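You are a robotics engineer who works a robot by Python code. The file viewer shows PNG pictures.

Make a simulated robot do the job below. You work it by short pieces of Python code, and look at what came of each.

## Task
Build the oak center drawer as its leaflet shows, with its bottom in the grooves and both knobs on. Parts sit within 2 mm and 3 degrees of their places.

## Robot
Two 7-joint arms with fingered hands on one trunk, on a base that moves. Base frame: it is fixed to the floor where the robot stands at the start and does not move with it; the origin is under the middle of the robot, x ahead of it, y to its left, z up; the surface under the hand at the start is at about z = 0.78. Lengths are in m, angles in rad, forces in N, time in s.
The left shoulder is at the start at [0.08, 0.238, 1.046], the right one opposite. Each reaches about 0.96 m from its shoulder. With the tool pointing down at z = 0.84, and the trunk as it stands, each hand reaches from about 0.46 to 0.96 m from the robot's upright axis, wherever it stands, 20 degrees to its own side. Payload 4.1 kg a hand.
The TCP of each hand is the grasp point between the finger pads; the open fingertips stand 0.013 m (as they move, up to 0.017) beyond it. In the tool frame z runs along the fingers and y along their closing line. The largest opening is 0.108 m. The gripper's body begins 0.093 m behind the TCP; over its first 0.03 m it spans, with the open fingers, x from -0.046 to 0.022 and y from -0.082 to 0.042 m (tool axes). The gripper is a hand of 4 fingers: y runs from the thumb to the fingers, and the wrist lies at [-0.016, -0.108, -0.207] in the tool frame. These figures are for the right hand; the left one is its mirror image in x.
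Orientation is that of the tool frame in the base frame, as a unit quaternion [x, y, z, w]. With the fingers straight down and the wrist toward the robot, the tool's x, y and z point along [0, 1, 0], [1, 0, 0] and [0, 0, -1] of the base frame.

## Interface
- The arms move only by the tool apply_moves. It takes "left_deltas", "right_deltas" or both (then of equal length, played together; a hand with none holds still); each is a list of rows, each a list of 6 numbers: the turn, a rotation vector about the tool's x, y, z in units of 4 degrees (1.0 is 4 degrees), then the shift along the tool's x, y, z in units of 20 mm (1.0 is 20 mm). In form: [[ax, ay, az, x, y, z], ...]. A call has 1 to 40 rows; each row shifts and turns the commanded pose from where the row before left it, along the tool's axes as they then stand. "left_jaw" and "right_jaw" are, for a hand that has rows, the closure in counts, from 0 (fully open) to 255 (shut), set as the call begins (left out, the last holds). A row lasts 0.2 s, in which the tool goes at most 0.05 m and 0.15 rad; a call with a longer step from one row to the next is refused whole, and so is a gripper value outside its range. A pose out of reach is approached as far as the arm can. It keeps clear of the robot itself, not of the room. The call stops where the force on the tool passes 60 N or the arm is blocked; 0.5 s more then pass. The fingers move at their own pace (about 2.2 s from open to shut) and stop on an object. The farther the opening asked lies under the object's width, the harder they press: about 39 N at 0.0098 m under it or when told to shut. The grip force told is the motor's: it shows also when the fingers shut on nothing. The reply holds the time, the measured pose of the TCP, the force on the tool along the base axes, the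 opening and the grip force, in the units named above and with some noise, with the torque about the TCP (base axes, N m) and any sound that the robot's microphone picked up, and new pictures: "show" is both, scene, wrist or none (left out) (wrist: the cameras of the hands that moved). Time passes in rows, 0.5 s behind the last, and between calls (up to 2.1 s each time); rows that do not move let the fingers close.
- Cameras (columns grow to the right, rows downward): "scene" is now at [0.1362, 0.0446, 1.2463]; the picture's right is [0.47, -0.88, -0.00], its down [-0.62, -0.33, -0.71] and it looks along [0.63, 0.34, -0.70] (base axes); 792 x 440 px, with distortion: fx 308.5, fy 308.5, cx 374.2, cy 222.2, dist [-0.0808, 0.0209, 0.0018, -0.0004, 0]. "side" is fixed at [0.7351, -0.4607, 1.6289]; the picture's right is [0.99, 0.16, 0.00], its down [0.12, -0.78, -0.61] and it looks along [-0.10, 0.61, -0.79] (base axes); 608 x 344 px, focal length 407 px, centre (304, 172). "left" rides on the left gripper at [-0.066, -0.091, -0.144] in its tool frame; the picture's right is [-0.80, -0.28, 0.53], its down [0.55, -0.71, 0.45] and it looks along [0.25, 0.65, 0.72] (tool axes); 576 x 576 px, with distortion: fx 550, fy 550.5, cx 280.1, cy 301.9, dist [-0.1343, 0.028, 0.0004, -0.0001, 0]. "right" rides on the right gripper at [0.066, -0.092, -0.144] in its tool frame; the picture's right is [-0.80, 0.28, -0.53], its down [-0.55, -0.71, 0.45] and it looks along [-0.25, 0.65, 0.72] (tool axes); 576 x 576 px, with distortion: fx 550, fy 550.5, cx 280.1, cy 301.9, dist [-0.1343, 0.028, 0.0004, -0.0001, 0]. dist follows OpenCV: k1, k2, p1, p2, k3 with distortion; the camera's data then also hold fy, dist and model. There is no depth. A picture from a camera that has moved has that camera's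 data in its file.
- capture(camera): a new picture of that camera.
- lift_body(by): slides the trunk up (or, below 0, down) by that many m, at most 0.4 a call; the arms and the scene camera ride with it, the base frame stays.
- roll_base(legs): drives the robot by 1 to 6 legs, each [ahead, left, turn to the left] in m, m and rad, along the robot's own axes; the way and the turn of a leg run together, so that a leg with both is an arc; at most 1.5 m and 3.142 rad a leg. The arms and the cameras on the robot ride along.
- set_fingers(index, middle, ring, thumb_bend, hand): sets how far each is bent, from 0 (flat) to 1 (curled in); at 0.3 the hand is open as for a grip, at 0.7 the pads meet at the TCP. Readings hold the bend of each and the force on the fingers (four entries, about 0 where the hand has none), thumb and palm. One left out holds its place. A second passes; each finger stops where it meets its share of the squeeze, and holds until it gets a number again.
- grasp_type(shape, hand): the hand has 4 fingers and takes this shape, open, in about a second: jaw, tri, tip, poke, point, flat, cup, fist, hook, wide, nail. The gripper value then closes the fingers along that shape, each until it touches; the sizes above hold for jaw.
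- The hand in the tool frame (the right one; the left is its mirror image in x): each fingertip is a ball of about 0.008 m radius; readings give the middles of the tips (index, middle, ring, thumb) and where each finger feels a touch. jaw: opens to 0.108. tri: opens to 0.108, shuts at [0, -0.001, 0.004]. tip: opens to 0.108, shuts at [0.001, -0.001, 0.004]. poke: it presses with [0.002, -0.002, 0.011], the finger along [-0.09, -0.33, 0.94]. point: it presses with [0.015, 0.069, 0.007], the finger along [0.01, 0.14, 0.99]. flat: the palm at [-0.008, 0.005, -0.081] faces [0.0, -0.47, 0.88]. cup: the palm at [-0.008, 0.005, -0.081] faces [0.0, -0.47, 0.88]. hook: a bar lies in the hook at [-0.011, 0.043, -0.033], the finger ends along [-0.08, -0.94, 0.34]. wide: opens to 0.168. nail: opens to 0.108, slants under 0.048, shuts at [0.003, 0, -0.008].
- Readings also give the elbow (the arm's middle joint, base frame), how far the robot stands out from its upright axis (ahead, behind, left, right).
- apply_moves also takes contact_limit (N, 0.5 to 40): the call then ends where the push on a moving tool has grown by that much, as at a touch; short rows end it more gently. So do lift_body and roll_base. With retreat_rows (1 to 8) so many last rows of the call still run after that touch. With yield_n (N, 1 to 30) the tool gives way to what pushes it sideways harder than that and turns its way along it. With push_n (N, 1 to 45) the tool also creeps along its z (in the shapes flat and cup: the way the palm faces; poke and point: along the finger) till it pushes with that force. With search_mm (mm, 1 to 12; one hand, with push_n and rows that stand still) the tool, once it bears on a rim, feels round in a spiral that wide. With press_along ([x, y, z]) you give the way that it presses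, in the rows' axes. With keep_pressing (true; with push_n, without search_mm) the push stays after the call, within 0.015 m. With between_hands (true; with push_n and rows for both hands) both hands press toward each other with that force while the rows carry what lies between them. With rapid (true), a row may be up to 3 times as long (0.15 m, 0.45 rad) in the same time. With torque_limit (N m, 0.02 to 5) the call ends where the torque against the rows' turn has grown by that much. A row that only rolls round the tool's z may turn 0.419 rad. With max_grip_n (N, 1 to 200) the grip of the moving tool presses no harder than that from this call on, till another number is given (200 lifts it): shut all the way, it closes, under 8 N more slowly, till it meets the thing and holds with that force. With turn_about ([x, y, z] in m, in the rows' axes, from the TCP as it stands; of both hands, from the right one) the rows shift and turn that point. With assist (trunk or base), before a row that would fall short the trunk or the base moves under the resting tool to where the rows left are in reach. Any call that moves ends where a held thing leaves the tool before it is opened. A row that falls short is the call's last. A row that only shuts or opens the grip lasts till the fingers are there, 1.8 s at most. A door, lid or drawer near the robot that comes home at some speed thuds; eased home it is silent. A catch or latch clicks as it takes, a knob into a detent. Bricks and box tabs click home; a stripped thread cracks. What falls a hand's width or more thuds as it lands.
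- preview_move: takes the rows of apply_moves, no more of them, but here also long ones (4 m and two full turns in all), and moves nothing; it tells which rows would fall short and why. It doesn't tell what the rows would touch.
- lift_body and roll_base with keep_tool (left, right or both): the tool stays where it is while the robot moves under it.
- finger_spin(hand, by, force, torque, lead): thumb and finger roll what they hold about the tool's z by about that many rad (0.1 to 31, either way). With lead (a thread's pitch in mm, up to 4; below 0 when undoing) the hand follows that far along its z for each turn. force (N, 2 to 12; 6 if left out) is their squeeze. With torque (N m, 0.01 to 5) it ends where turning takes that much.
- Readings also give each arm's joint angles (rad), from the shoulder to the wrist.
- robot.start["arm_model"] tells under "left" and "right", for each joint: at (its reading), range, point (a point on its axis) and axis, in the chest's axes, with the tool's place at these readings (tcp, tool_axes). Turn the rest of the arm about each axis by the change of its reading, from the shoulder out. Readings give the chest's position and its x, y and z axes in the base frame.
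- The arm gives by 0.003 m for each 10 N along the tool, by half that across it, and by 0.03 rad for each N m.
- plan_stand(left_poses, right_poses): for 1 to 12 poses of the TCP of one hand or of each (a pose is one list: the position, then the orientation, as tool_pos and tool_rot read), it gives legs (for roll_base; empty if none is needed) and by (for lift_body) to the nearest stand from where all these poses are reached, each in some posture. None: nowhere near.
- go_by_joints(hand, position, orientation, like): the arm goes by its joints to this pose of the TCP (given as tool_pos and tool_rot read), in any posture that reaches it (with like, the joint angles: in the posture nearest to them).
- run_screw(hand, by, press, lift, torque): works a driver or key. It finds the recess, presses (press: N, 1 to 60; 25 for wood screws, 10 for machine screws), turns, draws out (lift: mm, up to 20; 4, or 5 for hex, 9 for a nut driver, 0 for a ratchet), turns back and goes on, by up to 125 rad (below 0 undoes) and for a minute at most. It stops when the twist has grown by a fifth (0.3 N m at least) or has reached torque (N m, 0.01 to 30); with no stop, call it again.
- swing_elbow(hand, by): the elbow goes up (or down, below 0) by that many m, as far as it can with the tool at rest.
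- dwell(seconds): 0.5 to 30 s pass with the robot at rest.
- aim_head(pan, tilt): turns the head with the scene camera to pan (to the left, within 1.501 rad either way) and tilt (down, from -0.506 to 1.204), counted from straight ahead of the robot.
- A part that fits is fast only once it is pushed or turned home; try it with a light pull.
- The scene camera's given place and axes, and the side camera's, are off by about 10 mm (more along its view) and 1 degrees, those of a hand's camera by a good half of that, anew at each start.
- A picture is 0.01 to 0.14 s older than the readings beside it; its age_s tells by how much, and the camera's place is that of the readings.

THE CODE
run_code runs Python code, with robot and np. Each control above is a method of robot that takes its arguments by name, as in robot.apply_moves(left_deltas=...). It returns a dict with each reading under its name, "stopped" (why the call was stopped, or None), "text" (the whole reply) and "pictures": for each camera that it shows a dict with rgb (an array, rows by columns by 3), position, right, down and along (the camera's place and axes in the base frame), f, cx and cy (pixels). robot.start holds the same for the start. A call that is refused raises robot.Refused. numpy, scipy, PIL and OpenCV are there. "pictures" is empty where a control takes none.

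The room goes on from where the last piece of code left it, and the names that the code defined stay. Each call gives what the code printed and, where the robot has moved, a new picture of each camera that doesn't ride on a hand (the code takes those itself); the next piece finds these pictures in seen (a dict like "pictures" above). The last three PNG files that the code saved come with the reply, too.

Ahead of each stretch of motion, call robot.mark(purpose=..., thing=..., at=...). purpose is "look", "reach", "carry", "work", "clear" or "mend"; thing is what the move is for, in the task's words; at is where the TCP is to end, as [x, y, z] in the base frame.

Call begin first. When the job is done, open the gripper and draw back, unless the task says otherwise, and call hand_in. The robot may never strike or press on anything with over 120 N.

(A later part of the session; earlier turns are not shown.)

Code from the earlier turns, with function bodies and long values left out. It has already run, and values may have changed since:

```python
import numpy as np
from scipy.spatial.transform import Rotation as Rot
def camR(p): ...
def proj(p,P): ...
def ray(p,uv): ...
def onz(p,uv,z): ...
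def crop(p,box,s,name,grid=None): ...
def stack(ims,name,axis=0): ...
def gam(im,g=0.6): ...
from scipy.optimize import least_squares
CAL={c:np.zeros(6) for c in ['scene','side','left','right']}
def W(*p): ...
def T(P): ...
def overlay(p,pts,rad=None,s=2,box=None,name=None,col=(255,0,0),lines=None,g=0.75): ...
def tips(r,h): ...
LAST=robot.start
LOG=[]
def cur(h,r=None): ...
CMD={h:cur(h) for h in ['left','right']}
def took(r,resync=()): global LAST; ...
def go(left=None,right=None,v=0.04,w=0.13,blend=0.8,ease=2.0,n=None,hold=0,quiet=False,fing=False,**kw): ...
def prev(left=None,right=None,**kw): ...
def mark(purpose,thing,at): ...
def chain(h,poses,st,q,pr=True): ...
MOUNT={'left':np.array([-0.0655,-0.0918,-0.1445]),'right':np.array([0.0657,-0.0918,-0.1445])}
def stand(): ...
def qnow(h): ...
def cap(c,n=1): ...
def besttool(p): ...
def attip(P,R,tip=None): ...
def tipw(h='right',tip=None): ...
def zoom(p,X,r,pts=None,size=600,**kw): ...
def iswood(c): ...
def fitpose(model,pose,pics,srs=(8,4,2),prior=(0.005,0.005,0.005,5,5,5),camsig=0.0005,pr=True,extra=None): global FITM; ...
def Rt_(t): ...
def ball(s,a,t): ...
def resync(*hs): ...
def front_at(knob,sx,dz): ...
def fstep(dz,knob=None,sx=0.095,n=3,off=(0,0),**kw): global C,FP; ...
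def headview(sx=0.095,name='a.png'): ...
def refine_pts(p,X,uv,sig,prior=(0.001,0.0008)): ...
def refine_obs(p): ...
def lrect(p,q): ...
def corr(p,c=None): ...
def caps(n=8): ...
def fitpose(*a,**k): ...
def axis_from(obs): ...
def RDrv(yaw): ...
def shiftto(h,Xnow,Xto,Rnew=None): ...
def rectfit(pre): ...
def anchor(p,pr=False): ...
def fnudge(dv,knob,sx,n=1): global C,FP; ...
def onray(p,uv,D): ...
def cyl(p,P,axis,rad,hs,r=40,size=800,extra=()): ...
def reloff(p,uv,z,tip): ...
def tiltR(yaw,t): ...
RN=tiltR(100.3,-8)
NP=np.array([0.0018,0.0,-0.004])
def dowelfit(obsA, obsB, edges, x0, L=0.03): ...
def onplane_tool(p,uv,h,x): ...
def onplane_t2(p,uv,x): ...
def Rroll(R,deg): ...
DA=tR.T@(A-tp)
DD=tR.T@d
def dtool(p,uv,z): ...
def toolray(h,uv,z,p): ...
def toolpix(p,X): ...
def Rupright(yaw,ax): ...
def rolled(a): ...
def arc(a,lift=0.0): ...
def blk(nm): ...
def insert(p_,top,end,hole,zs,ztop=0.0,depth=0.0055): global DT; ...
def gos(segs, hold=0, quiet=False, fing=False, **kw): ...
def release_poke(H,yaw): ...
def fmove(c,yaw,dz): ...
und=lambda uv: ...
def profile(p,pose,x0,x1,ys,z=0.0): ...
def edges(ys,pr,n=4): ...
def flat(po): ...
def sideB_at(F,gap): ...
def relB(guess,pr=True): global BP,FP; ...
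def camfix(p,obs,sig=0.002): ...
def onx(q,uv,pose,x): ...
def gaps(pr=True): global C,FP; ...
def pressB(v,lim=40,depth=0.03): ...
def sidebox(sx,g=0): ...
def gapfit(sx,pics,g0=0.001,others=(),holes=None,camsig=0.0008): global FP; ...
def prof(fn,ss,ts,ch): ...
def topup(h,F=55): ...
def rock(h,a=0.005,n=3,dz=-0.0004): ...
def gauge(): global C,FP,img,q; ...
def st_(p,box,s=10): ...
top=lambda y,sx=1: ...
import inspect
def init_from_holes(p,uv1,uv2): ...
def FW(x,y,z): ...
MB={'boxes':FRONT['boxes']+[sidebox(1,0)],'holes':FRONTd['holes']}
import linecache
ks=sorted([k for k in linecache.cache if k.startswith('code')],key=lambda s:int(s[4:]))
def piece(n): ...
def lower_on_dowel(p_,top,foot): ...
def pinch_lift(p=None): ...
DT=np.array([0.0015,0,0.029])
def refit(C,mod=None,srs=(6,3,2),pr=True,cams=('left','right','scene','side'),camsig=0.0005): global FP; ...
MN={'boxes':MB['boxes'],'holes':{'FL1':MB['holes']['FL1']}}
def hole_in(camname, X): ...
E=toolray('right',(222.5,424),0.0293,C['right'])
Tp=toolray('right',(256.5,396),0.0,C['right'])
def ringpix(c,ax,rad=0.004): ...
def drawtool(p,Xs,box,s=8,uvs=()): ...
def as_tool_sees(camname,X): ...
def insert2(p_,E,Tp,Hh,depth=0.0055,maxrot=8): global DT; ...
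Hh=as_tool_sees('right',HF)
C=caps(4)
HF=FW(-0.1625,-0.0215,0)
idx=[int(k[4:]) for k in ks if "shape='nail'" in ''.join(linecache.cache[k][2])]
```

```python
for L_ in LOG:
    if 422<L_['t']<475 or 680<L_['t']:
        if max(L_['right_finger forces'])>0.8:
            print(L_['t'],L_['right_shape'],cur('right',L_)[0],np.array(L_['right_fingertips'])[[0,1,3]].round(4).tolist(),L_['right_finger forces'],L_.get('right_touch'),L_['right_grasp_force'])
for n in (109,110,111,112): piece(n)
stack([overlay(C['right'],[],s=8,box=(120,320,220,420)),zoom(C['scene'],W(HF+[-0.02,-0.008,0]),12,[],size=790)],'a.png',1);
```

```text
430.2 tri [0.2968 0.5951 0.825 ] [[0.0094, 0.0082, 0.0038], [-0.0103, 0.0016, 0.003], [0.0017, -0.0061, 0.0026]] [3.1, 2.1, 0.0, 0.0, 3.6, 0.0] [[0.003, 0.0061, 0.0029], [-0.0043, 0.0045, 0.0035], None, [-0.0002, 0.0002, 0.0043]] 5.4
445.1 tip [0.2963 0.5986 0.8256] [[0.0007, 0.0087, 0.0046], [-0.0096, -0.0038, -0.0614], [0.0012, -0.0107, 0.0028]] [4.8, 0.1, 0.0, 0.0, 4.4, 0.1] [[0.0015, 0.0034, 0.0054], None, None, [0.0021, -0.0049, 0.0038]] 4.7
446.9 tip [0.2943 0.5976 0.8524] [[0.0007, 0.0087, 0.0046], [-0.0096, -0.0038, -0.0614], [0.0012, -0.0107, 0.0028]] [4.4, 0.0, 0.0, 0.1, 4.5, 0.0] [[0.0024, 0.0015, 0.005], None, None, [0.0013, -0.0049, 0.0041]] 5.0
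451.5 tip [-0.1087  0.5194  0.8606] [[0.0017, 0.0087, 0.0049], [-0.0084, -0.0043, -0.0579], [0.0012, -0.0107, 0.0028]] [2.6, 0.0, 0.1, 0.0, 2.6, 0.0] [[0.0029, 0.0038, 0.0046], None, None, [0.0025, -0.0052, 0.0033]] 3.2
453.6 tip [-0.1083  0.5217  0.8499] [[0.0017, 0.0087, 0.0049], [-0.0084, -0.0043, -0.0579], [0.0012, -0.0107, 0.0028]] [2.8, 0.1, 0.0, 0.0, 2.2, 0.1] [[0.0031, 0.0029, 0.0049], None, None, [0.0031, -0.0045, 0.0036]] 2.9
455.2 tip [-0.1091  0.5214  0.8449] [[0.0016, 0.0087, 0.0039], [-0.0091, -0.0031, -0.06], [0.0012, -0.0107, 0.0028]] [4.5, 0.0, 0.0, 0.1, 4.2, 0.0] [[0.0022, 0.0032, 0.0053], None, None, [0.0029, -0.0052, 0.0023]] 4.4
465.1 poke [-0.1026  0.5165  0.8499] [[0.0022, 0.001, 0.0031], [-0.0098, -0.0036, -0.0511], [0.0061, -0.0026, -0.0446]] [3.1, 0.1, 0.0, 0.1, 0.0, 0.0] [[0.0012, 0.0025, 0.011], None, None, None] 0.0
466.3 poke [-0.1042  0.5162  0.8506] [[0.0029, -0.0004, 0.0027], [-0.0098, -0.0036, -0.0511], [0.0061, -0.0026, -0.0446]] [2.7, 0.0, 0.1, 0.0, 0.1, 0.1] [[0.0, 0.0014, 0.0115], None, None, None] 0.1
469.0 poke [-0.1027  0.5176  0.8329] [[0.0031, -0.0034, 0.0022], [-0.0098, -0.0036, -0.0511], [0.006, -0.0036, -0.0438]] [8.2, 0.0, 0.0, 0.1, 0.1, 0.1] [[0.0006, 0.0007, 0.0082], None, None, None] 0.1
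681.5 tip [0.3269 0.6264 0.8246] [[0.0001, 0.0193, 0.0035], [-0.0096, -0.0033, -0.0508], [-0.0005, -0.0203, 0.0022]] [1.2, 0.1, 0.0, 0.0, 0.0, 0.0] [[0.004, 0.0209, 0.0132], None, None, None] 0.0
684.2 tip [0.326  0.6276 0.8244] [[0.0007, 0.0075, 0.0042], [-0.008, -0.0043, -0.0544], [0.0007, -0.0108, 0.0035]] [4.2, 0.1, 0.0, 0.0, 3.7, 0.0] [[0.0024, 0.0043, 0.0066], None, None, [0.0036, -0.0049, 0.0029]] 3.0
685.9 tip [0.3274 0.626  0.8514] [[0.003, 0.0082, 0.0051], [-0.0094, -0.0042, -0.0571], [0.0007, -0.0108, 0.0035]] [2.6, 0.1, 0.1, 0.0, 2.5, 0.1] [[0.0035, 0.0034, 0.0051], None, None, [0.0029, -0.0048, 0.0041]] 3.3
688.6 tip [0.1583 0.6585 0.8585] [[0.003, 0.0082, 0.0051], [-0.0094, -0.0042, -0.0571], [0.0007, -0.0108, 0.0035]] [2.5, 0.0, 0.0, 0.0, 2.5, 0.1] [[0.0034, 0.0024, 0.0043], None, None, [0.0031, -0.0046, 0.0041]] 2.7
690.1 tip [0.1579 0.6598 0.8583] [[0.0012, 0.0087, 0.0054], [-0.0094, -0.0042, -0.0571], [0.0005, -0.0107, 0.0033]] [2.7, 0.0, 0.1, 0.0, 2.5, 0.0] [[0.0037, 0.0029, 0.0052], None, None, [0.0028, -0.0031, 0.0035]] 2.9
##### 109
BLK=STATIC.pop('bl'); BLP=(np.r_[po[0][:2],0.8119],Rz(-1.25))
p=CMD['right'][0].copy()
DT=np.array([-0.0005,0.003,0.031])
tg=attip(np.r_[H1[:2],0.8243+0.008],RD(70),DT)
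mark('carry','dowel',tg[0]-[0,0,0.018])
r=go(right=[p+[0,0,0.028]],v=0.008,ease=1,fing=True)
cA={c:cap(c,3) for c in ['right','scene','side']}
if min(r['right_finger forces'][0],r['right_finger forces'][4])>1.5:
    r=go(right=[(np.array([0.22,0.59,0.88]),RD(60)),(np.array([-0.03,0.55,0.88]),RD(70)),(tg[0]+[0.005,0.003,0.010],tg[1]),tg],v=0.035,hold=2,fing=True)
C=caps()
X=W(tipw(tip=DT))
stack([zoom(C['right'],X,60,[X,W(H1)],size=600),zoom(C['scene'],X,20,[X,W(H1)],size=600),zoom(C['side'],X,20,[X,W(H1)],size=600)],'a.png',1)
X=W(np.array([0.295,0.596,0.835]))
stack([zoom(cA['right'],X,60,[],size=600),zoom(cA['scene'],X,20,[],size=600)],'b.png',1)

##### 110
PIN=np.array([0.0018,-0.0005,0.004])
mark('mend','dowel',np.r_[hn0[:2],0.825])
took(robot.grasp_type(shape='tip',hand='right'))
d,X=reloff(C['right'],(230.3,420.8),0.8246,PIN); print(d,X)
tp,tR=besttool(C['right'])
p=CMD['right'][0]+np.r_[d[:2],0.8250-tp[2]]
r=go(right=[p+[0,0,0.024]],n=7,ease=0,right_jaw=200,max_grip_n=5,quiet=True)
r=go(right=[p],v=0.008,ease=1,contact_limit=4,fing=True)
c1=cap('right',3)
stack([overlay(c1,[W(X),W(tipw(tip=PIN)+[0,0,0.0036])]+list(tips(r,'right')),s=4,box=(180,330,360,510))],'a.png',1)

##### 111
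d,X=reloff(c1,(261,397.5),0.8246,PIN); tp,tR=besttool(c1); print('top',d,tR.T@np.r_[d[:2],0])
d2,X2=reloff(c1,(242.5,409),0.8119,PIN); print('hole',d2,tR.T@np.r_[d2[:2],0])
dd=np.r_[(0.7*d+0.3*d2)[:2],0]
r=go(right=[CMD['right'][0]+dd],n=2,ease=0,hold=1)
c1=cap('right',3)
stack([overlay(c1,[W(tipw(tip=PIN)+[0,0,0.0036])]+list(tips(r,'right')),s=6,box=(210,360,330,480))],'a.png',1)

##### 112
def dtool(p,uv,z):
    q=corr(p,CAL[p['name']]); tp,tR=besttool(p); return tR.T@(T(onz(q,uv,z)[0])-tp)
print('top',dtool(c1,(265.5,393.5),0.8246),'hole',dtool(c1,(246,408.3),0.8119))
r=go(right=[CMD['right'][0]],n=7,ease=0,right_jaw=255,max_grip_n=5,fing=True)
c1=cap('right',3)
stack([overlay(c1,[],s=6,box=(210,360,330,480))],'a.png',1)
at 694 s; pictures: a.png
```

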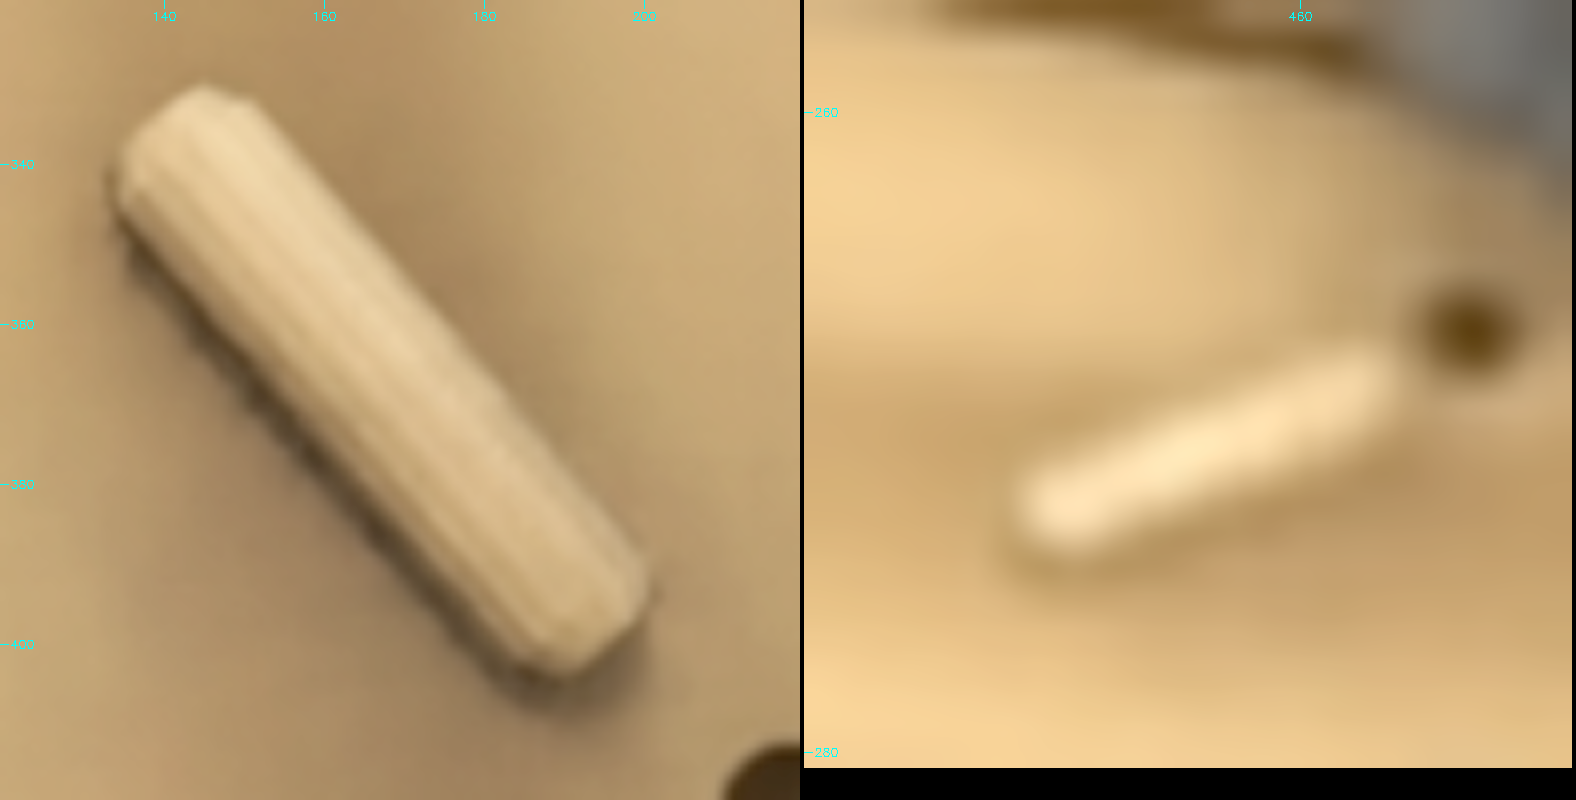

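```python
PIN=np.array([0.0,-0.0005,0.004])
q=[m for m in FITM if m['p']['name']=='right'][0]['q']
e1=T(onz(q,(139,337),0.8283)[0]); e2=T(onz(q,(195.5,398.5),0.8283)[0]); dv=(e2-e1)/np.linalg.norm(e2-e1); yd=np.degrees(np.arctan2(dv[1],dv[0]))
print(e1,e2,np.linalg.norm(e2-e1),yd, T(onz(corr(C['scene']),(452,272.7),0.8283)[0]),T(onz(corr(C['scene']),(462.5,268.3),0.8283)[0]))
HN=FW(-0.1625,0.0215,0); print(HF,HN)
mid=(e1+e2)/2; PP_=mid+dv*0.0045
RN=tiltR(yd,-8); print(RN[:,0],RN[:,2])
tg=attip(PP_,RN,NP)
DAe=np.array([-0.001,0,-0.001])+0.0195*np.array([0.92,0,0.39])
for yw in (50,65,80,95,110):
    Rn=tiltR(yw,-67); tn=attip(HF+[0,0,0.005],Rn,DAe)
    print(yw,'z',Rn[:,2].round(2),'cam',tn[0]+Rn@MOUNT['right'],'wrist',tn[0]+Rn@[-0.016,-0.108,-0.207])
    w_=[tg,(tg[0]+[0,0,0.03],RN),(tn[0]+[0,0,0.02],Rn),tn]
    chain('right',[('now',)+CMD['right']]+[('w',)+w for w in w_],stand(),qnow('right'))
    prev(right=w_)
print([j['range'] for j in robot.start['arm_model']['right']['joints']] if 'joints' in robot.start['arm_model']['right'] else robot.start['arm_model']['right'])
```

```text
[0.1224 0.6414 0.8283] [0.1482 0.6551 0.8283] 0.02918752378905785 27.841797609338453 [0.1235 0.6435 0.8283] [0.1491 0.6557 0.8283]
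[0.1577 0.6632 0.824 ] [0.1498 0.6209 0.8244]
[-0.8756 -0.4625 -0.1392] [ 0.1231  0.065  -0.9903]
50 z [ 0.59  0.71 -0.39] cam [0.1264 0.483  0.8432] wrist [0.1223 0.453  0.9428]
  now          [ 0.39  0.68 -0.36  2.08  0.98 -1.42 -0.01] err 0.0000 0.0000 elbow [0.41 0.34 0.93]
  w            [ 0.39  0.76 -0.75  2.22  0.39 -1.37  0.57] err 0.0000 0.0000 elbow [0.43 0.34 0.94]
  w            [ 0.52  0.9  -0.86  2.28  0.46 -1.34  0.72] err 0.0000 0.0000 elbow [0.46 0.37 0.99]
  w            [ 0.48  0.83 -1.25  2.16 -0.57 -1.37  0.29] err 0.0000 0.0000 elbow [0.44 0.35 0.96]
  w            [ 0.27  0.7  -1.02  2.1  -0.65 -1.22  0.1 ] err 0.0000 0.0000 elbow [0.41 0.29 0.9 ]
15 rows: every row is in reach
right fingertips at the last pose, as now bent (base frame): [[0.675, 0.121, 0.843], [0.619, 0.13, 0.879], [0.619, 0.129, 0.898], [0.671, 0.11, 0.845]]
65 z [ 0.39  0.83 -0.39] cam [0.1741 0.481  0.8432] wrist [0.1779 0.451  0.9428]
  now          [ 0.39  0.68 -0.36  2.08  0.98 -1.42 -0.01] err 0.0000 0.0000 elbow [0.41 0.34 0.93]
  w            [ 0.39  0.76 -0.75  2.22  0.39 -1.37  0.57] err 0.0000 0.0000 elbow [0.43 0.34 0.94]
  w            [ 0.52  0.9  -0.86  2.28  0.46 -1.34  0.72] err 0.0000 0.0000 elbow [0.46 0.37 0.99]
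  w            [ 0.4   0.97 -1.18  2.18 -0.6  -0.99  0.26] err 0.0000 0.0000 elbow [0.48 0.31 0.98]
  w            [ 0.29  0.9  -1.07  2.13 -0.62 -0.91  0.18] err 0.0000 0.0000 elbow [0.47 0.29 0.95]
16 rows: every row is in reach
right fingertips at the last pose, as now bent (base frame): [[0.674, 0.122, 0.843], [0.618, 0.117, 0.879], [0.618, 0.115, 0.898], [0.673, 0.11, 0.845]]
80 z [ 0.16  0.91 -0.39] cam [0.2206 0.4915 0.8432] wrist [0.2321 0.4634 0.9428]
  now          [ 0.39  0.68 -0.36  2.08  0.98 -1.42 -0.01] err 0.0000 0.0000 elbow [0.41 0.34 0.93]
  w            [ 0.39  0.76 -0.75  2.22  0.39 -1.37  0.57] err 0.0000 0.0000 elbow [0.43 0.34 0.94]
  w            [ 0.52  0.9  -0.86  2.28  0.46 -1.34  0.72] err 0.0000 0.0000 elbow [0.46 0.37 0.99]
  w            [ 0.3   1.07 -1.04  2.14 -0.6  -0.56  0.22] err 0.0000 0.0000 elbow [0.51 0.28 1.01]
  w            [ 0.26  1.03 -1.01  2.09 -0.65 -0.52  0.23] err 0.0000 0.0000 elbow [0.5  0.27 0.99]
17 rows: every row is in reach
right fingertips at the last pose, as now bent (base frame): [[0.673, 0.123, 0.843], [0.62, 0.103, 0.879], [0.62, 0.101, 0.898], [0.675, 0.111, 0.845]]
95 z [-0.08  0.92 -0.39] cam [0.2629 0.5136 0.8432] wrist [0.2813 0.4895 0.9428]
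  now          [ 0.39  0.68 -0.36  2.08  0.98 -1.42 -0.01] err 0.0000 0.0000 elbow [0.41 0.34 0.93]
  w            [ 0.39  0.76 -0.75  2.22  0.39 -1.37  0.57] err 0.0000 0.0000 elbow [0.43 0.34 0.94]
  w            [ 0.52  0.9  -0.86  2.28  0.46 -1.34  0.72] err 0.0000 0.0000 elbow [0.46 0.37 0.99]
  w            [ 0.23  1.11 -0.9   2.06 -0.49 -0.15  0.06] err 0.0000 0.0000 elbow [0.52 0.26 1.02]
  w            [ 0.2   1.07 -0.88  2.   -0.56 -0.11  0.1 ] err 0.0000 0.0000 elbow [0.51 0.26 1.  ]
19 rows: every row is in reach
right fingertips at the last pose, as now bent (base frame): [[0.672, 0.124, 0.843], [0.626, 0.091, 0.879], [0.627, 0.089, 0.898], [0.677, 0.113, 0.845]]
110 z [-0.31  0.86 -0.39] cam [0.298  0.5459 0.8432] wrist [0.322  0.5274 0.9428]
  now          [ 0.39  0.68 -0.36  2.08  0.98 -1.42 -0.01] err 0.0000 0.0000 elbow [0.41 0.34 0.93]
  w            [ 0.39  0.76 -0.75  2.22  0.39 -1.37  0.57] err 0.0000 0.0000 elbow [0.43 0.34 0.94]
  w            [ 0.52  0.9  -0.86  2.28  0.46 -1.34  0.72] err 0.0000 0.0000 elbow [0.46 0.37 0.99]
  w            [ 0.32  1.19 -0.96  1.97 -0.26  0.19 -0.16] err 0.0000 0.0000 elbow [0.53 0.28 1.05]
  w            [ 0.29  1.14 -0.93  1.91 -0.34  0.22 -0.12] err 0.0000 0.0000 elbow [0.52 0.27 1.03]
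20 rows: every row is in reach
right fingertips at the last pose, as now bent (base frame): [[0.67, 0.124, 0.843], [0.634, 0.08, 0.879], [0.635, 0.079, 0.898], [0.678, 0.115, 0.844]]
{'at': [1.494, 1.0465, -0.73845, 1.74376, -1.88042, 1.73451, -2.22337], 'range': [[-1.15192, 2.96706], [-0.40143, 2.56563], [-2.56563, 2.56563], [0.03491, 2.51327], [-2.86234, 2.86234], [-2.00713, 2.00713], [-3.00197, 3.00197]], 'point': [[0.0663, -0.1666, 0.0004], [0.0879, -0.2343, 0.0196], [0.1719, -0.3107, 0.0367], [0.384, -0.4677, 0.0932], [0.4493, -0.4019, 0.1529], [0.4928, -0.1864, 0.2324], [0.5262, -0.1864, 0.1886]], 'axis': [[-0.0011, -0.9556, 0.2947], [-0.0733, -0.2938, -0.9531], [0.7313, -0.6656, 0.1489], [-0.4521, -0.3096, 0.8365], [0.3772, 0.7835, 0.4938], [-0.6321, 0.6075, -0.4811], [0.6064, 0.0013, -0.7952]], 'slides': [False, False, False, False, False, False, False], 'tcp': [0.6022, -0.1699, 0.0261], 'tool_axes': [[-0.0006, 1.0, 0.0012], [1.0, 0.0006, 0.0057], [0.0057, 0.0012, -1.0]]}
at 694 s; pictures: scene, side
```

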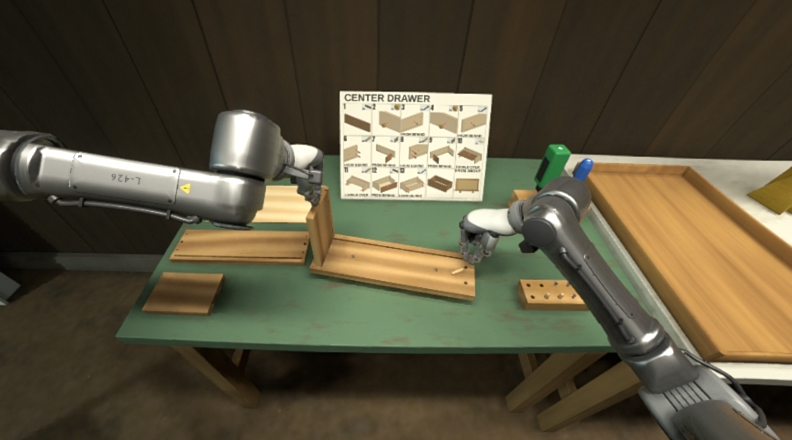

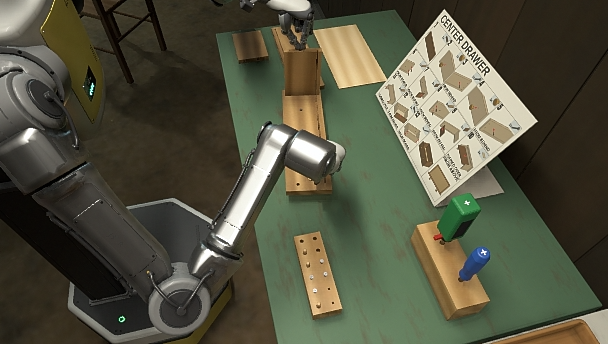

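```python
NC=np.array([-0.001,0.0,-0.003])
RN=tiltR(yd,8); PP_=e1+dv*0.0195; tg=attip(PP_,RN,NC); print(tg[0])
mark('mend','dowel',tg[0])
CMD['right']=cur('right')
took(robot.grasp_type(shape='nail',hand='right'))
r=go(right=[CMD['right'][0]+[-0.004,-0.003,0.005],(tg[0]+[0,0,0.026],RN)],n=10,ease=1,right_jaw=215,max_grip_n=5,hold=3,fing=True)
C=caps(4); refit(C,MN)
X=W(PP_); tp_=list(tips(r,'right')[[0,3]])
stack([zoom(C['right'],X,60,[X,W(e1),W(e2)]+tp_,size=840),zoom(C['scene'],X,20,[X]+tp_,size=800)],'a.png',1);
```

```text
[0.1384 0.6499 0.8255]
right p [0.1392 0.652  0.8498] d(mm) [ 0.9  2.1 -1.7] dR [-0.3 -0.2  0.1] F [ 0.2 -0.5 -0.3] M [-0.   -0.01  0.  ] w 0.0181 g 0.1
   ff [0.0, 0.0, 0.0, 0.0, 0.0, 0.1] tips [[0.002, 0.0159, -0.0081], [-0.0092, -0.0043, -0.0506], [-0.0277, -0.0074, -0.0593], [0.0016, -0.0174, -0.0095]] bend [0.71, 0.93, 0.95, 0.3]
  | left_mean force: [0.02, -0.19, 1.16] | right_mean force: [-0.05, -0.15, -0.05] | right joints allow a turn about the tool's z of: [1.047, -3.84] | stops so far: 3, the hardest at 68 N
FP [-0.0061  0.6724  0.8238] yaw 169.35 roll 0.65 pitch -0.04 [('left', 117, 0), ('right', 74, 1), ('scene', 108, 1), ('side', 28, 1)]
at 698 s; pictures: scene, side, a.png
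```

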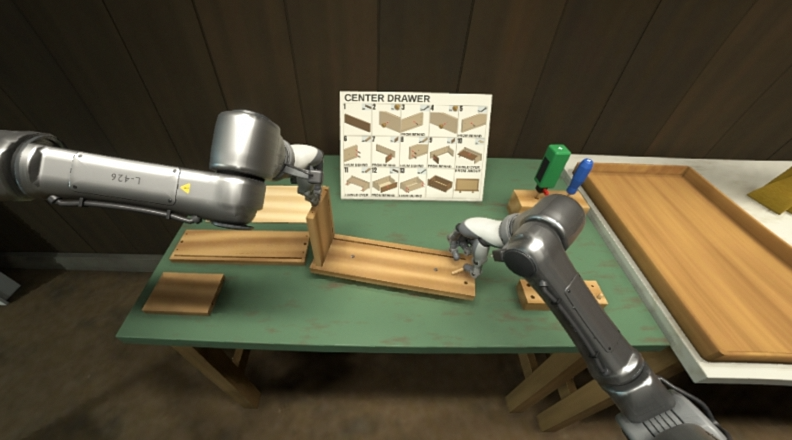

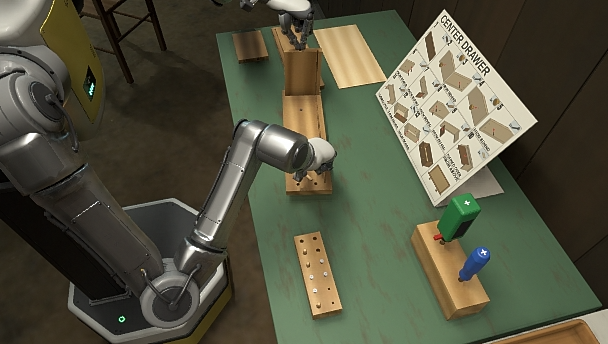

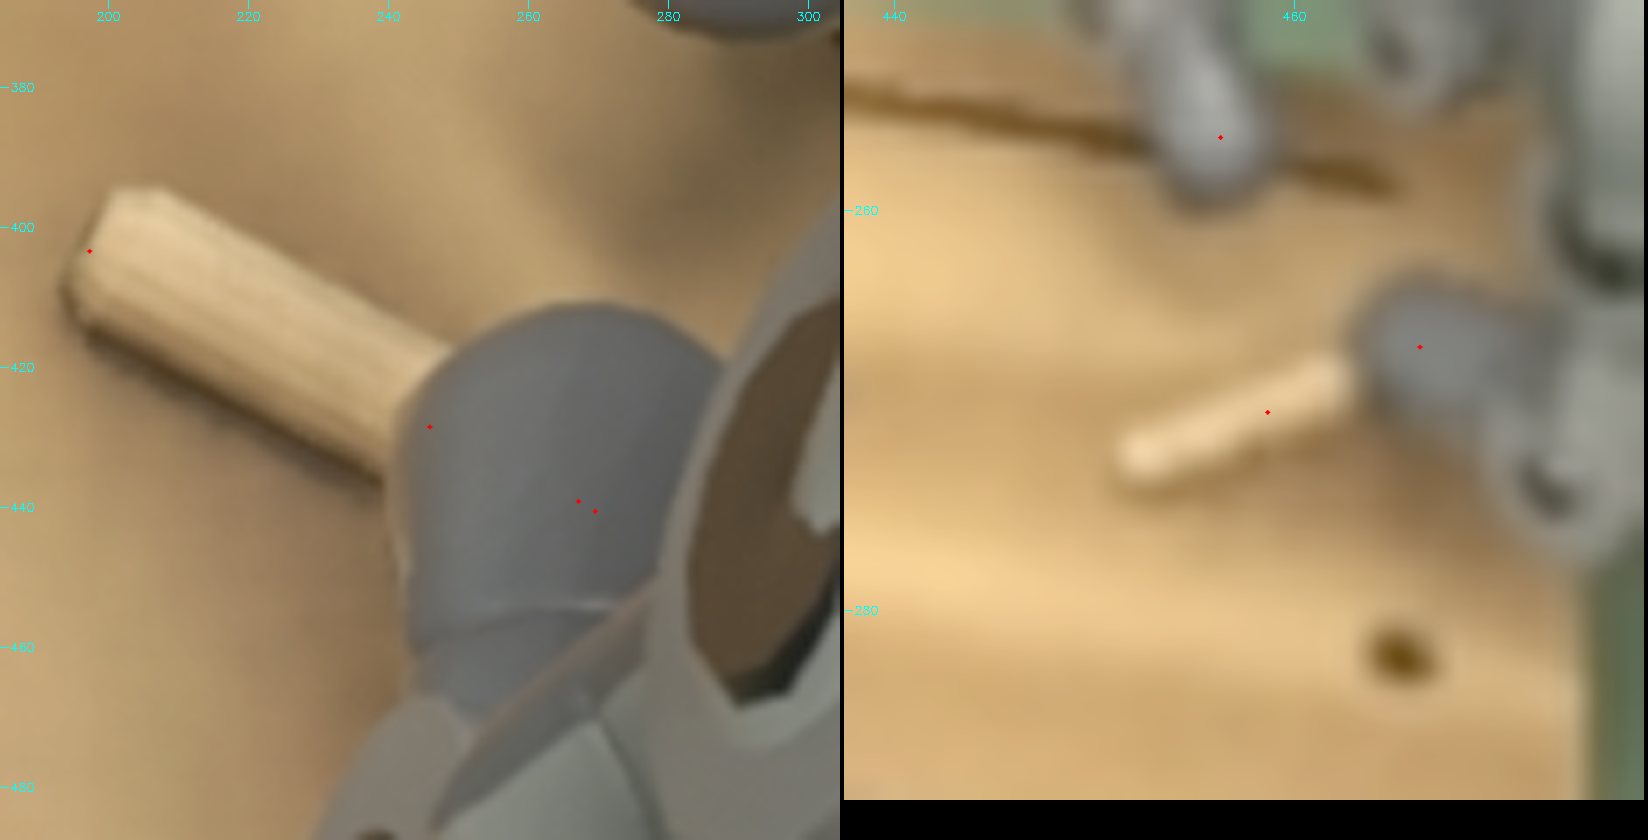

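```python
ne=T(onz(corr(C['right'],CAL['right']),(197.3,403.3),0.8283)[0]); tp,tR=besttool(C['right'])
want=ne+dv*0.0195+tR[:,1]*0.0003; d=want-(tp+tR@NC); print(ne,e1,d)
p=CMD['right'][0]+d
r=go(right=[p+[0,0,0.012],p+[0,0,-0.003]],v=0.006,ease=1,right_jaw=222,contact_limit=2.5,fing=True)
c0=cap('right',2)
r=go(right=[CMD['right'][0]],n=6,ease=0,right_jaw=255,max_grip_n=5,push_n=3,fing=True)
r=go(right=[CMD['right'][0]+[0,0,0.024]],n=3,ease=0,hold=1,fing=True)
C=caps(4)
X=W(tipw(tip=NC))
stack([gam(crop(c0,(190,310,340,460),4,None,20),.6),gam(crop(C['right'],(190,310,340,460),4,None,20),.6),zoom(C['scene'],X,15,[X],size=600)],'a.png',1);
```

```text
[0.123  0.642  0.8283] [0.1224 0.6414 0.8283] [ 0.0003 -0.0013 -0.0252]
STOPPED: stopped in row 6 (right hand): the force on the tool changed by as much as was asked; the commanded pose now lies on the row's line, as far along as the tool got
right p [0.138  0.6503 0.8253] d(mm) [-0.6  1.6  2. ] dR [-0.3 -0.2  0.1] F [ 0.  -0.2  0.2] M [0.01 0.03 0.  ] w 0.0134 g 0.1
   ff [0.2, 0.0, 0.0, 0.1, 0.0, 0.0] tips [[0.002, 0.0155, -0.007], [-0.0092, -0.0043, -0.0506], [-0.0277, -0.0074, -0.0593], [0.0012, -0.0156, -0.0092]] bend [0.72, 0.93, 0.95, 0.29]
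  | right joints allow a turn about the tool's z of: [1.396, -3.84] | stops so far: 3, the hardest at 68 N | stopped in row 6 (right hand): the force on the tool changed by as much as was asked; the commanded pose now lies on the row's line, as far along as the tool got
right p [0.1385 0.6502 0.8239] d(mm) [ 0.5 -0.1 -1.4] dR [0.2 0.  0.1] F [0.3 0.2 3.1] M [0.02 0.01 0.  ] w 0.0039 g 4.6
   ff [4.8, 0.0, 0.1, 0.0, 4.9, 0.0] tips [[0.0028, 0.0088, -0.0078], [-0.0088, -0.0036, -0.0607], [-0.0274, -0.0056, -0.0695], [0.0018, -0.0093, -0.0087]] bend [0.73, 1.0, 1.0, 0.3]
  | left_mean force: [0.03, -0.03, 1.5] | right_mean force: [0.42, -0.1, 2.29] | right_touch: [[0.0031, 0.0038, -0.0064], -, -, [0.0012, -0.0036, -0.0067]] | right joints allow a turn about the tool's z of: [1.396, -3.84] | stops so far: 3, the hardest at 68 N
right p [0.1379 0.6487 0.8461] d(mm) [-0.6 -1.5 -1.8] dR [-0.2 -0.  -0.1] F [-0.1  0.3  0.5] M [-0.03  0.    0.  ] w 0.0022 g 4.6
   ff [3.5, 0.0, 0.1, 0.0, 3.3, 0.0] tips [[0.0028, 0.0088, -0.0078], [-0.0088, -0.0036, -0.0607], [-0.0272, -0.0048, -0.0695], [0.0023, -0.0081, -0.0092]] bend [0.73, 1.0, 1.0, 0.29]
  | right_touch: [[0.0018, 0.0041, -0.0033], -, -, [0.0002, -0.0016, -0.0034]] | right joints allow a turn about the tool's z of: [1.047, -3.84] | stops so far: 3, the hardest at 68 N
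at 703 s; pictures: scene, side, a.png
```

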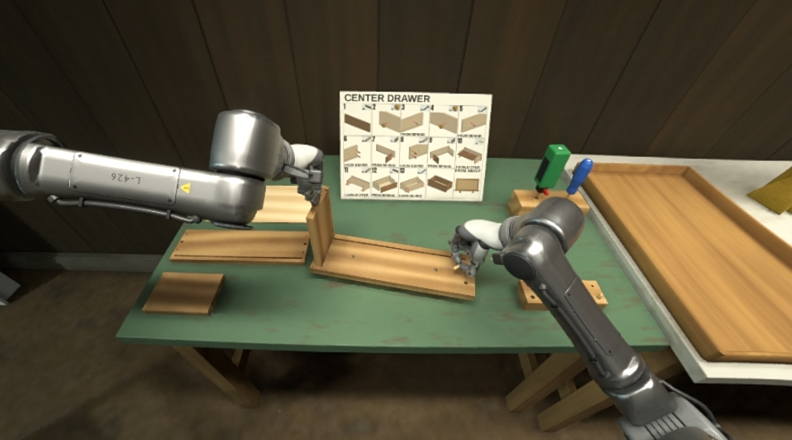

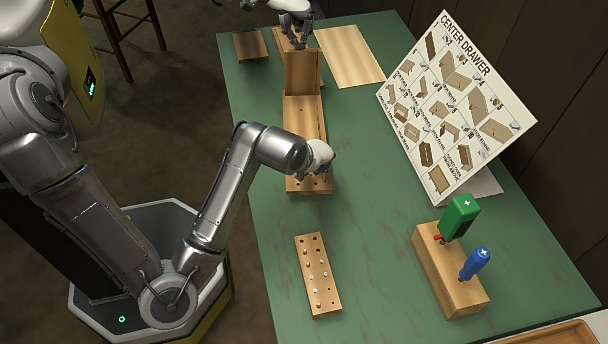

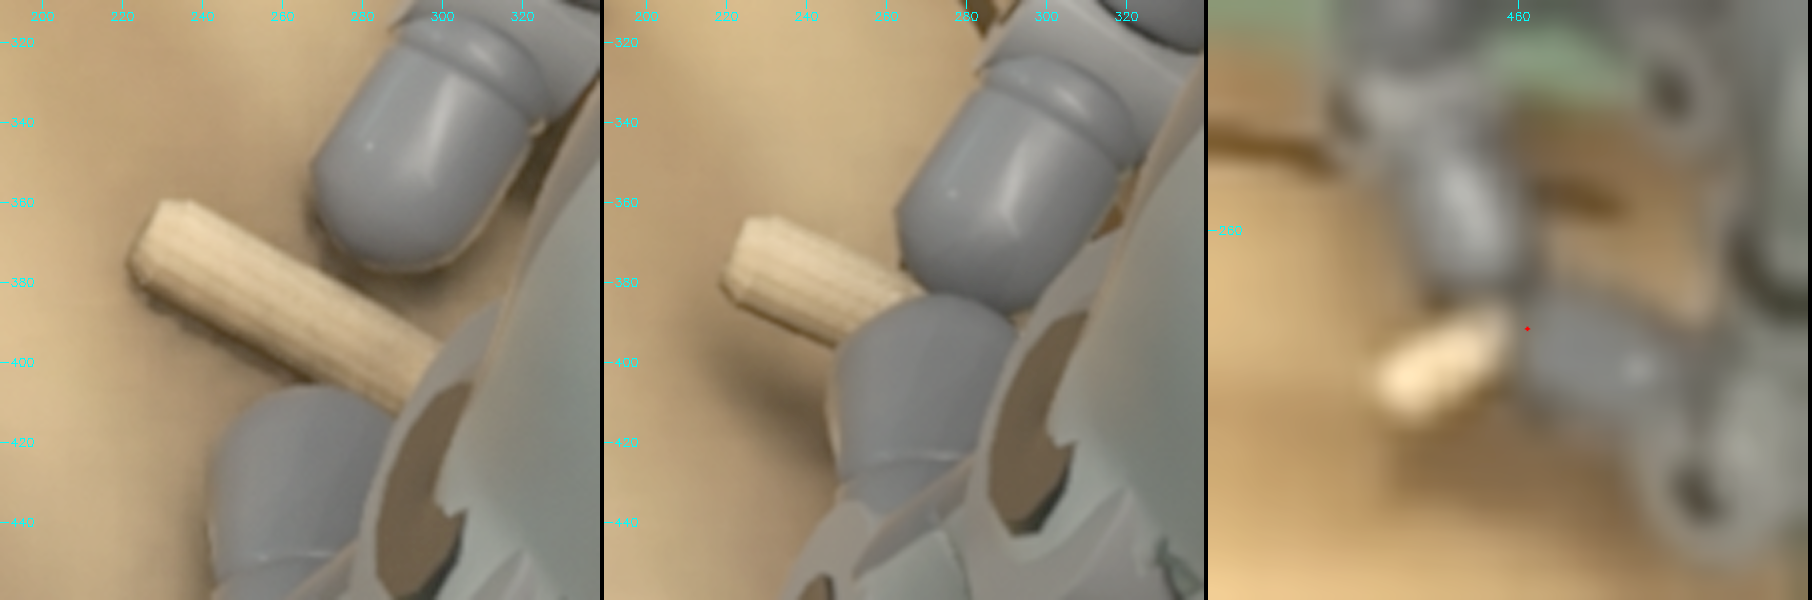

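```python
C=caps(10)
stack([overlay(C['right'],[],s=10,box=(210,350,290,420)),zoom(C['scene'],X,12,[],size=720),zoom(C['side'],X,14,[],size=400)],'a.png',1); print(LAST['right_touch'])
```

```text
[[0.0018, 0.0041, -0.0033], None, None, [0.0002, -0.0016, -0.0034]]
at 703 s; pictures: a.png
```

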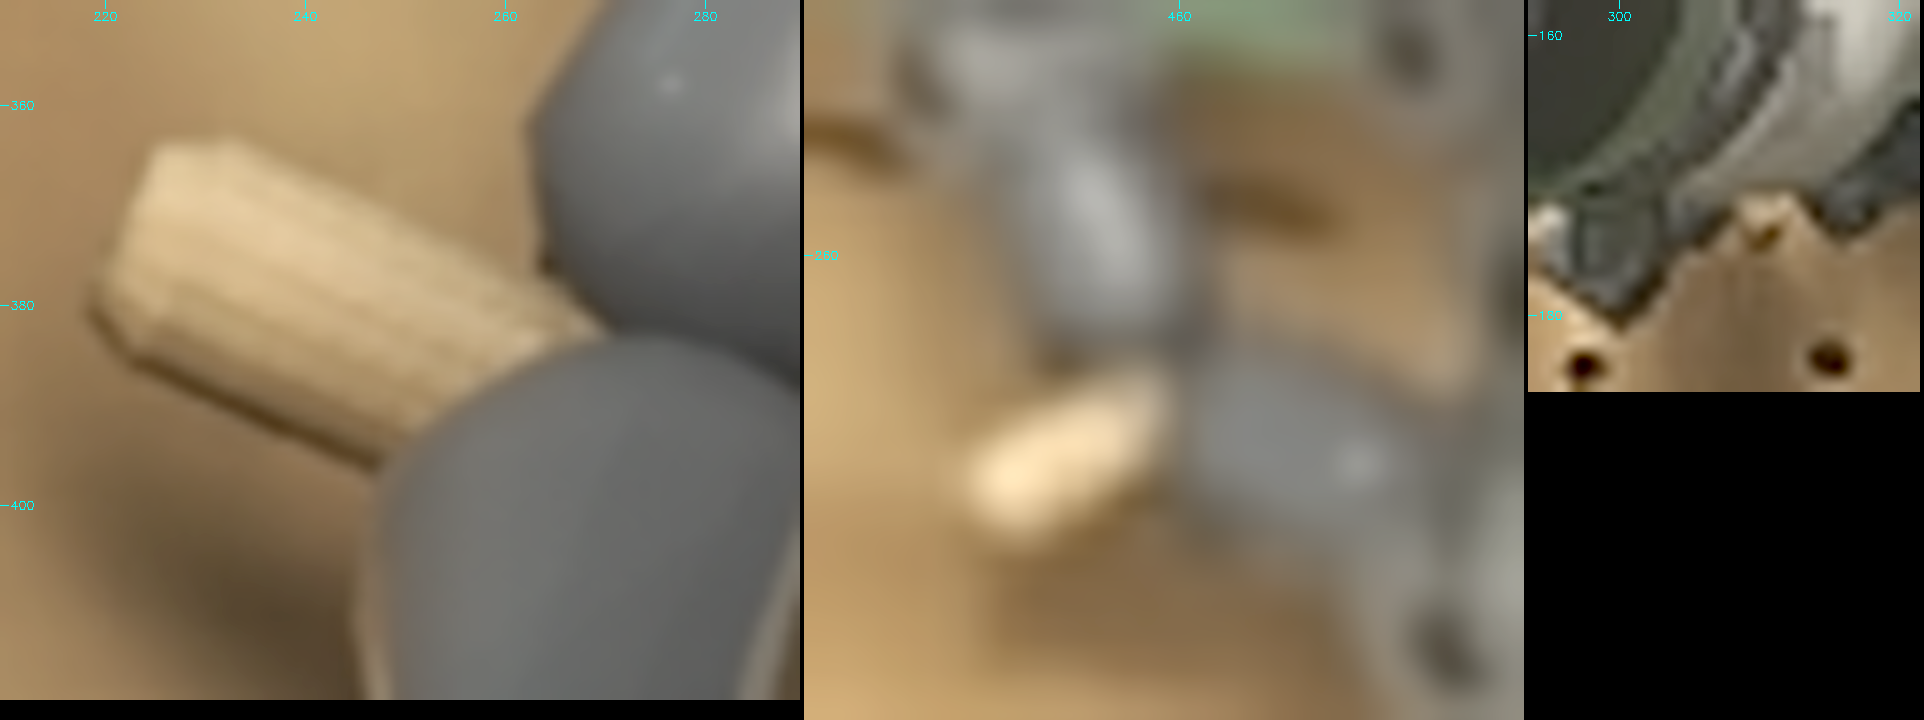

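```python
def heldfit(pR,endR,edgesR,others,pinch,x0,psig=(0.01,0.0006,0.0012)):
    # dowel in the tool frame: end A (the one to insert) and direction from A to B
    tp,tR=besttool(pR); q=corr(pR,CAL['right']); o=tR.T@(T(q['position'])-tp)
    def f(x):
        A=x[:3]; d=x[3:]/np.linalg.norm(x[3:]); r=[(np.linalg.norm(x[3:])-1)*10]
        if endR is not None: r+=list((toolpix(pR,[A])[0]-endR)/0.8)
        for uv in edgesR:
            rd=tR.T@T(ray(q,uv)[0]); n=np.cross(rd,d); n/=np.linalg.norm(n); r.append((abs((o-A)@n)-0.004)/0.00015)
        for p,uv,L,s in others: r+=list((proj(corr(p),W(tp+tR@(A+L*d)+x0[1]))[0]-uv)/s)
        c=A+d*((pinch-A)@d); r+=list((c-pinch)/psig)
        return np.array(r)
    s=least_squares(f,x0[0],x_scale=[1e-3]*3+[0.03]*3); sd=np.sqrt(np.diag(np.linalg.inv(s.jac.T@s.jac)))
    print('res',s.fun.round(1),'sd',(sd[:3]*1000).round(2),np.degrees(sd[4:]).round(1)); return s.x[:3],s.x[3:]/np.linalg.norm(s.x[3:])
DA,DD=heldfit(C['right'],(222.3,372.5),[(233.5,363.8),(262,377),(223.5,386),(246,396.5)],[(C['scene'],(453.6,268.0),0,0.7),(C['side'],(310.3,174),0.03,0.7)],np.array([0.001,0.0003,-0.0015]),(np.r_[0.02,0,0.003,-0.95,0,-0.3],np.zeros(3)))
print(DA,DD,np.degrees(np.arctan2(-DD[2],-DD[0])))
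stack([drawtool(C['right'],ringpix(DA,DD,0.003)+ringpix(DA+DD*0.0015,DD)+ringpix(DA+DD*0.012,DD),(210,350,290,420),10),cyl(C['scene'],tipw(tip=DA),cur('right')[1]@DD,0.004,[0,0.015],r=12,size=700)],'a.png',1);
```

```text
res [-0.   0.5 -0.4 -0.4 -0.4 -0.6 -0.7 -1.5  1.2  0.7  0.2  0.   0.2 -0.8] sd [0.61 1.16 1.84] [3.6 5.9]
[0.0172 0.002  0.004 ] [-0.9203 -0.0935 -0.3799] 22.429148948040794
at 703 s; pictures: a.png
```

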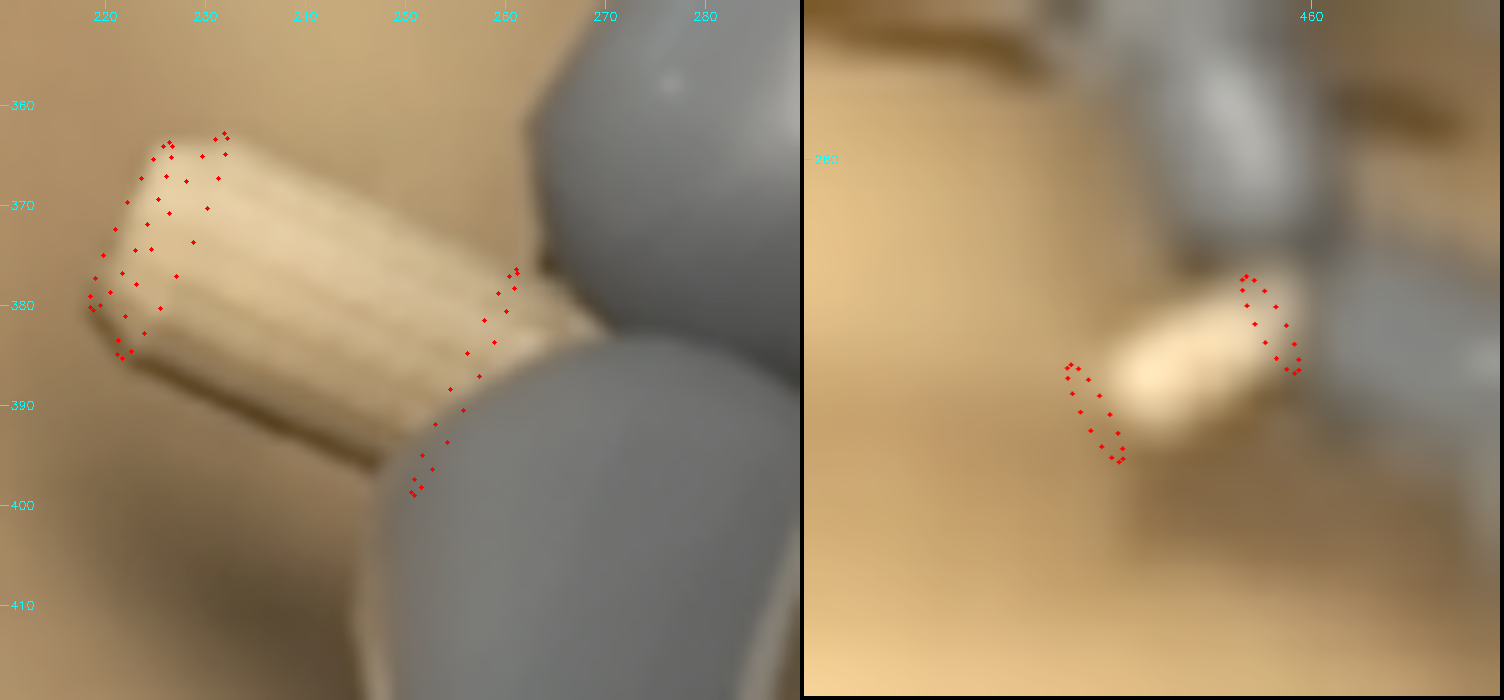

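```python
DA=np.array([0.0178,0.001,0.0028]); DD=np.array([-0.945,-0.04,-0.325]); DD/=np.linalg.norm(DD)
HN=FW(-0.1625,0.0215,0); HN[2]=0.8243
def upright_tool(R,d): return Rot.align_vectors([[0,0,1.]],[R@d])[0].as_matrix()@R
Rn=upright_tool(tiltR(95,-70),DD); tn=attip(HN+[0,0,0.008],Rn,DA); print(tn,'cam',tn[0]+Rn@MOUNT['right'])
p=CMD['right'][0]
w_=[(p+[0.004,-0.008,0.015],tiltR(45,-5)),(tn[0]+[0,0,0.02],tiltR(85,-55)),tn]
chain('right',[('now',)+CMD['right']]+[('w',)+w for w in w_],stand(),qnow('right'))
mark('mend','dowel',tn[0]-[0,0,0.012])
r=go(right=w_,v=0.03,w=0.10,hold=4,fing=True)
C=caps(12); refit(C,{'boxes':MB['boxes'],'holes':{}},cams=('left','scene','side'))
X=W(tipw(tip=DA)); Xb=W(tipw(tip=DA+0.03*DD))
stack([zoom(C['right'],X,60,[X,W(HN)],size=600,g=0.7),zoom(C['scene'],X,15,[X,Xb,W(HN)],size=660),zoom(C['side'],X,15,[X,Xb,W(HN)],size=660)],'a.png',1);
```

```text
(array([0.1497, 0.6244, 0.8501]), array([[ 0.0659, -0.9954, -0.0691],
       [-0.3207, -0.0867,  0.9432],
       [-0.9449, -0.04  , -0.325 ]])) cam [0.2554 0.475  0.8386]
  now          [ 0.3   0.59 -0.38  2.2   0.69 -1.47  0.37] err 0.0000 0.0000 elbow [0.39 0.32 0.89]
  w            [ 0.46  0.91 -0.69  2.28  0.75 -1.23  0.33] err 0.0000 0.0000 elbow [0.47 0.35 0.99]
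  w            [ 0.26  1.13 -0.96  2.33 -0.1  -0.58 -0.12] err 0.0000 0.0000 elbow [0.52 0.27 1.02]
  w            [ 0.06  1.03 -0.81  2.11 -0.55 -0.17 -0.1 ] err 0.0000 0.0000 elbow [0.51 0.21 0.98]
right p [0.1497 0.6238 0.8484] d(mm) [ 0.  -0.7 -1.7] dR [-0.1  0.5  0. ] F [ 0.4 -0.3  0.9] M [ 0.01 -0.01 -0.04] w 0.0005 g 4.6
   ff [3.5, 0.0, 0.1, 0.0, 3.3, 0.0] tips [[0.0041, 0.0086, -0.0085], [-0.0088, -0.0036, -0.0607], [-0.0272, -0.0048, -0.0695], [0.0023, -0.0081, -0.0092]] bend [0.73, 1.0, 1.0, 0.29]
  | left_mean force: [-0.02, 0.35, 1.86] | right_mean force: [0.04, -0.02, 0.14] | right_touch: [[0.0009, 0.0033, -0.004], -, -, [0.0005, -0.0034, -0.0011]] | right joints allow a turn about the tool's z of: [1.745, -2.967] | stops so far: 3, the hardest at 68 N
FP [-0.0059  0.6721  0.8238] yaw 169.38 roll 0.54 pitch -0.06 [('left', 116, 0), ('scene', 97, 0), ('side', 34, 0)]
at 709 s; pictures: scene, side, a.png
```

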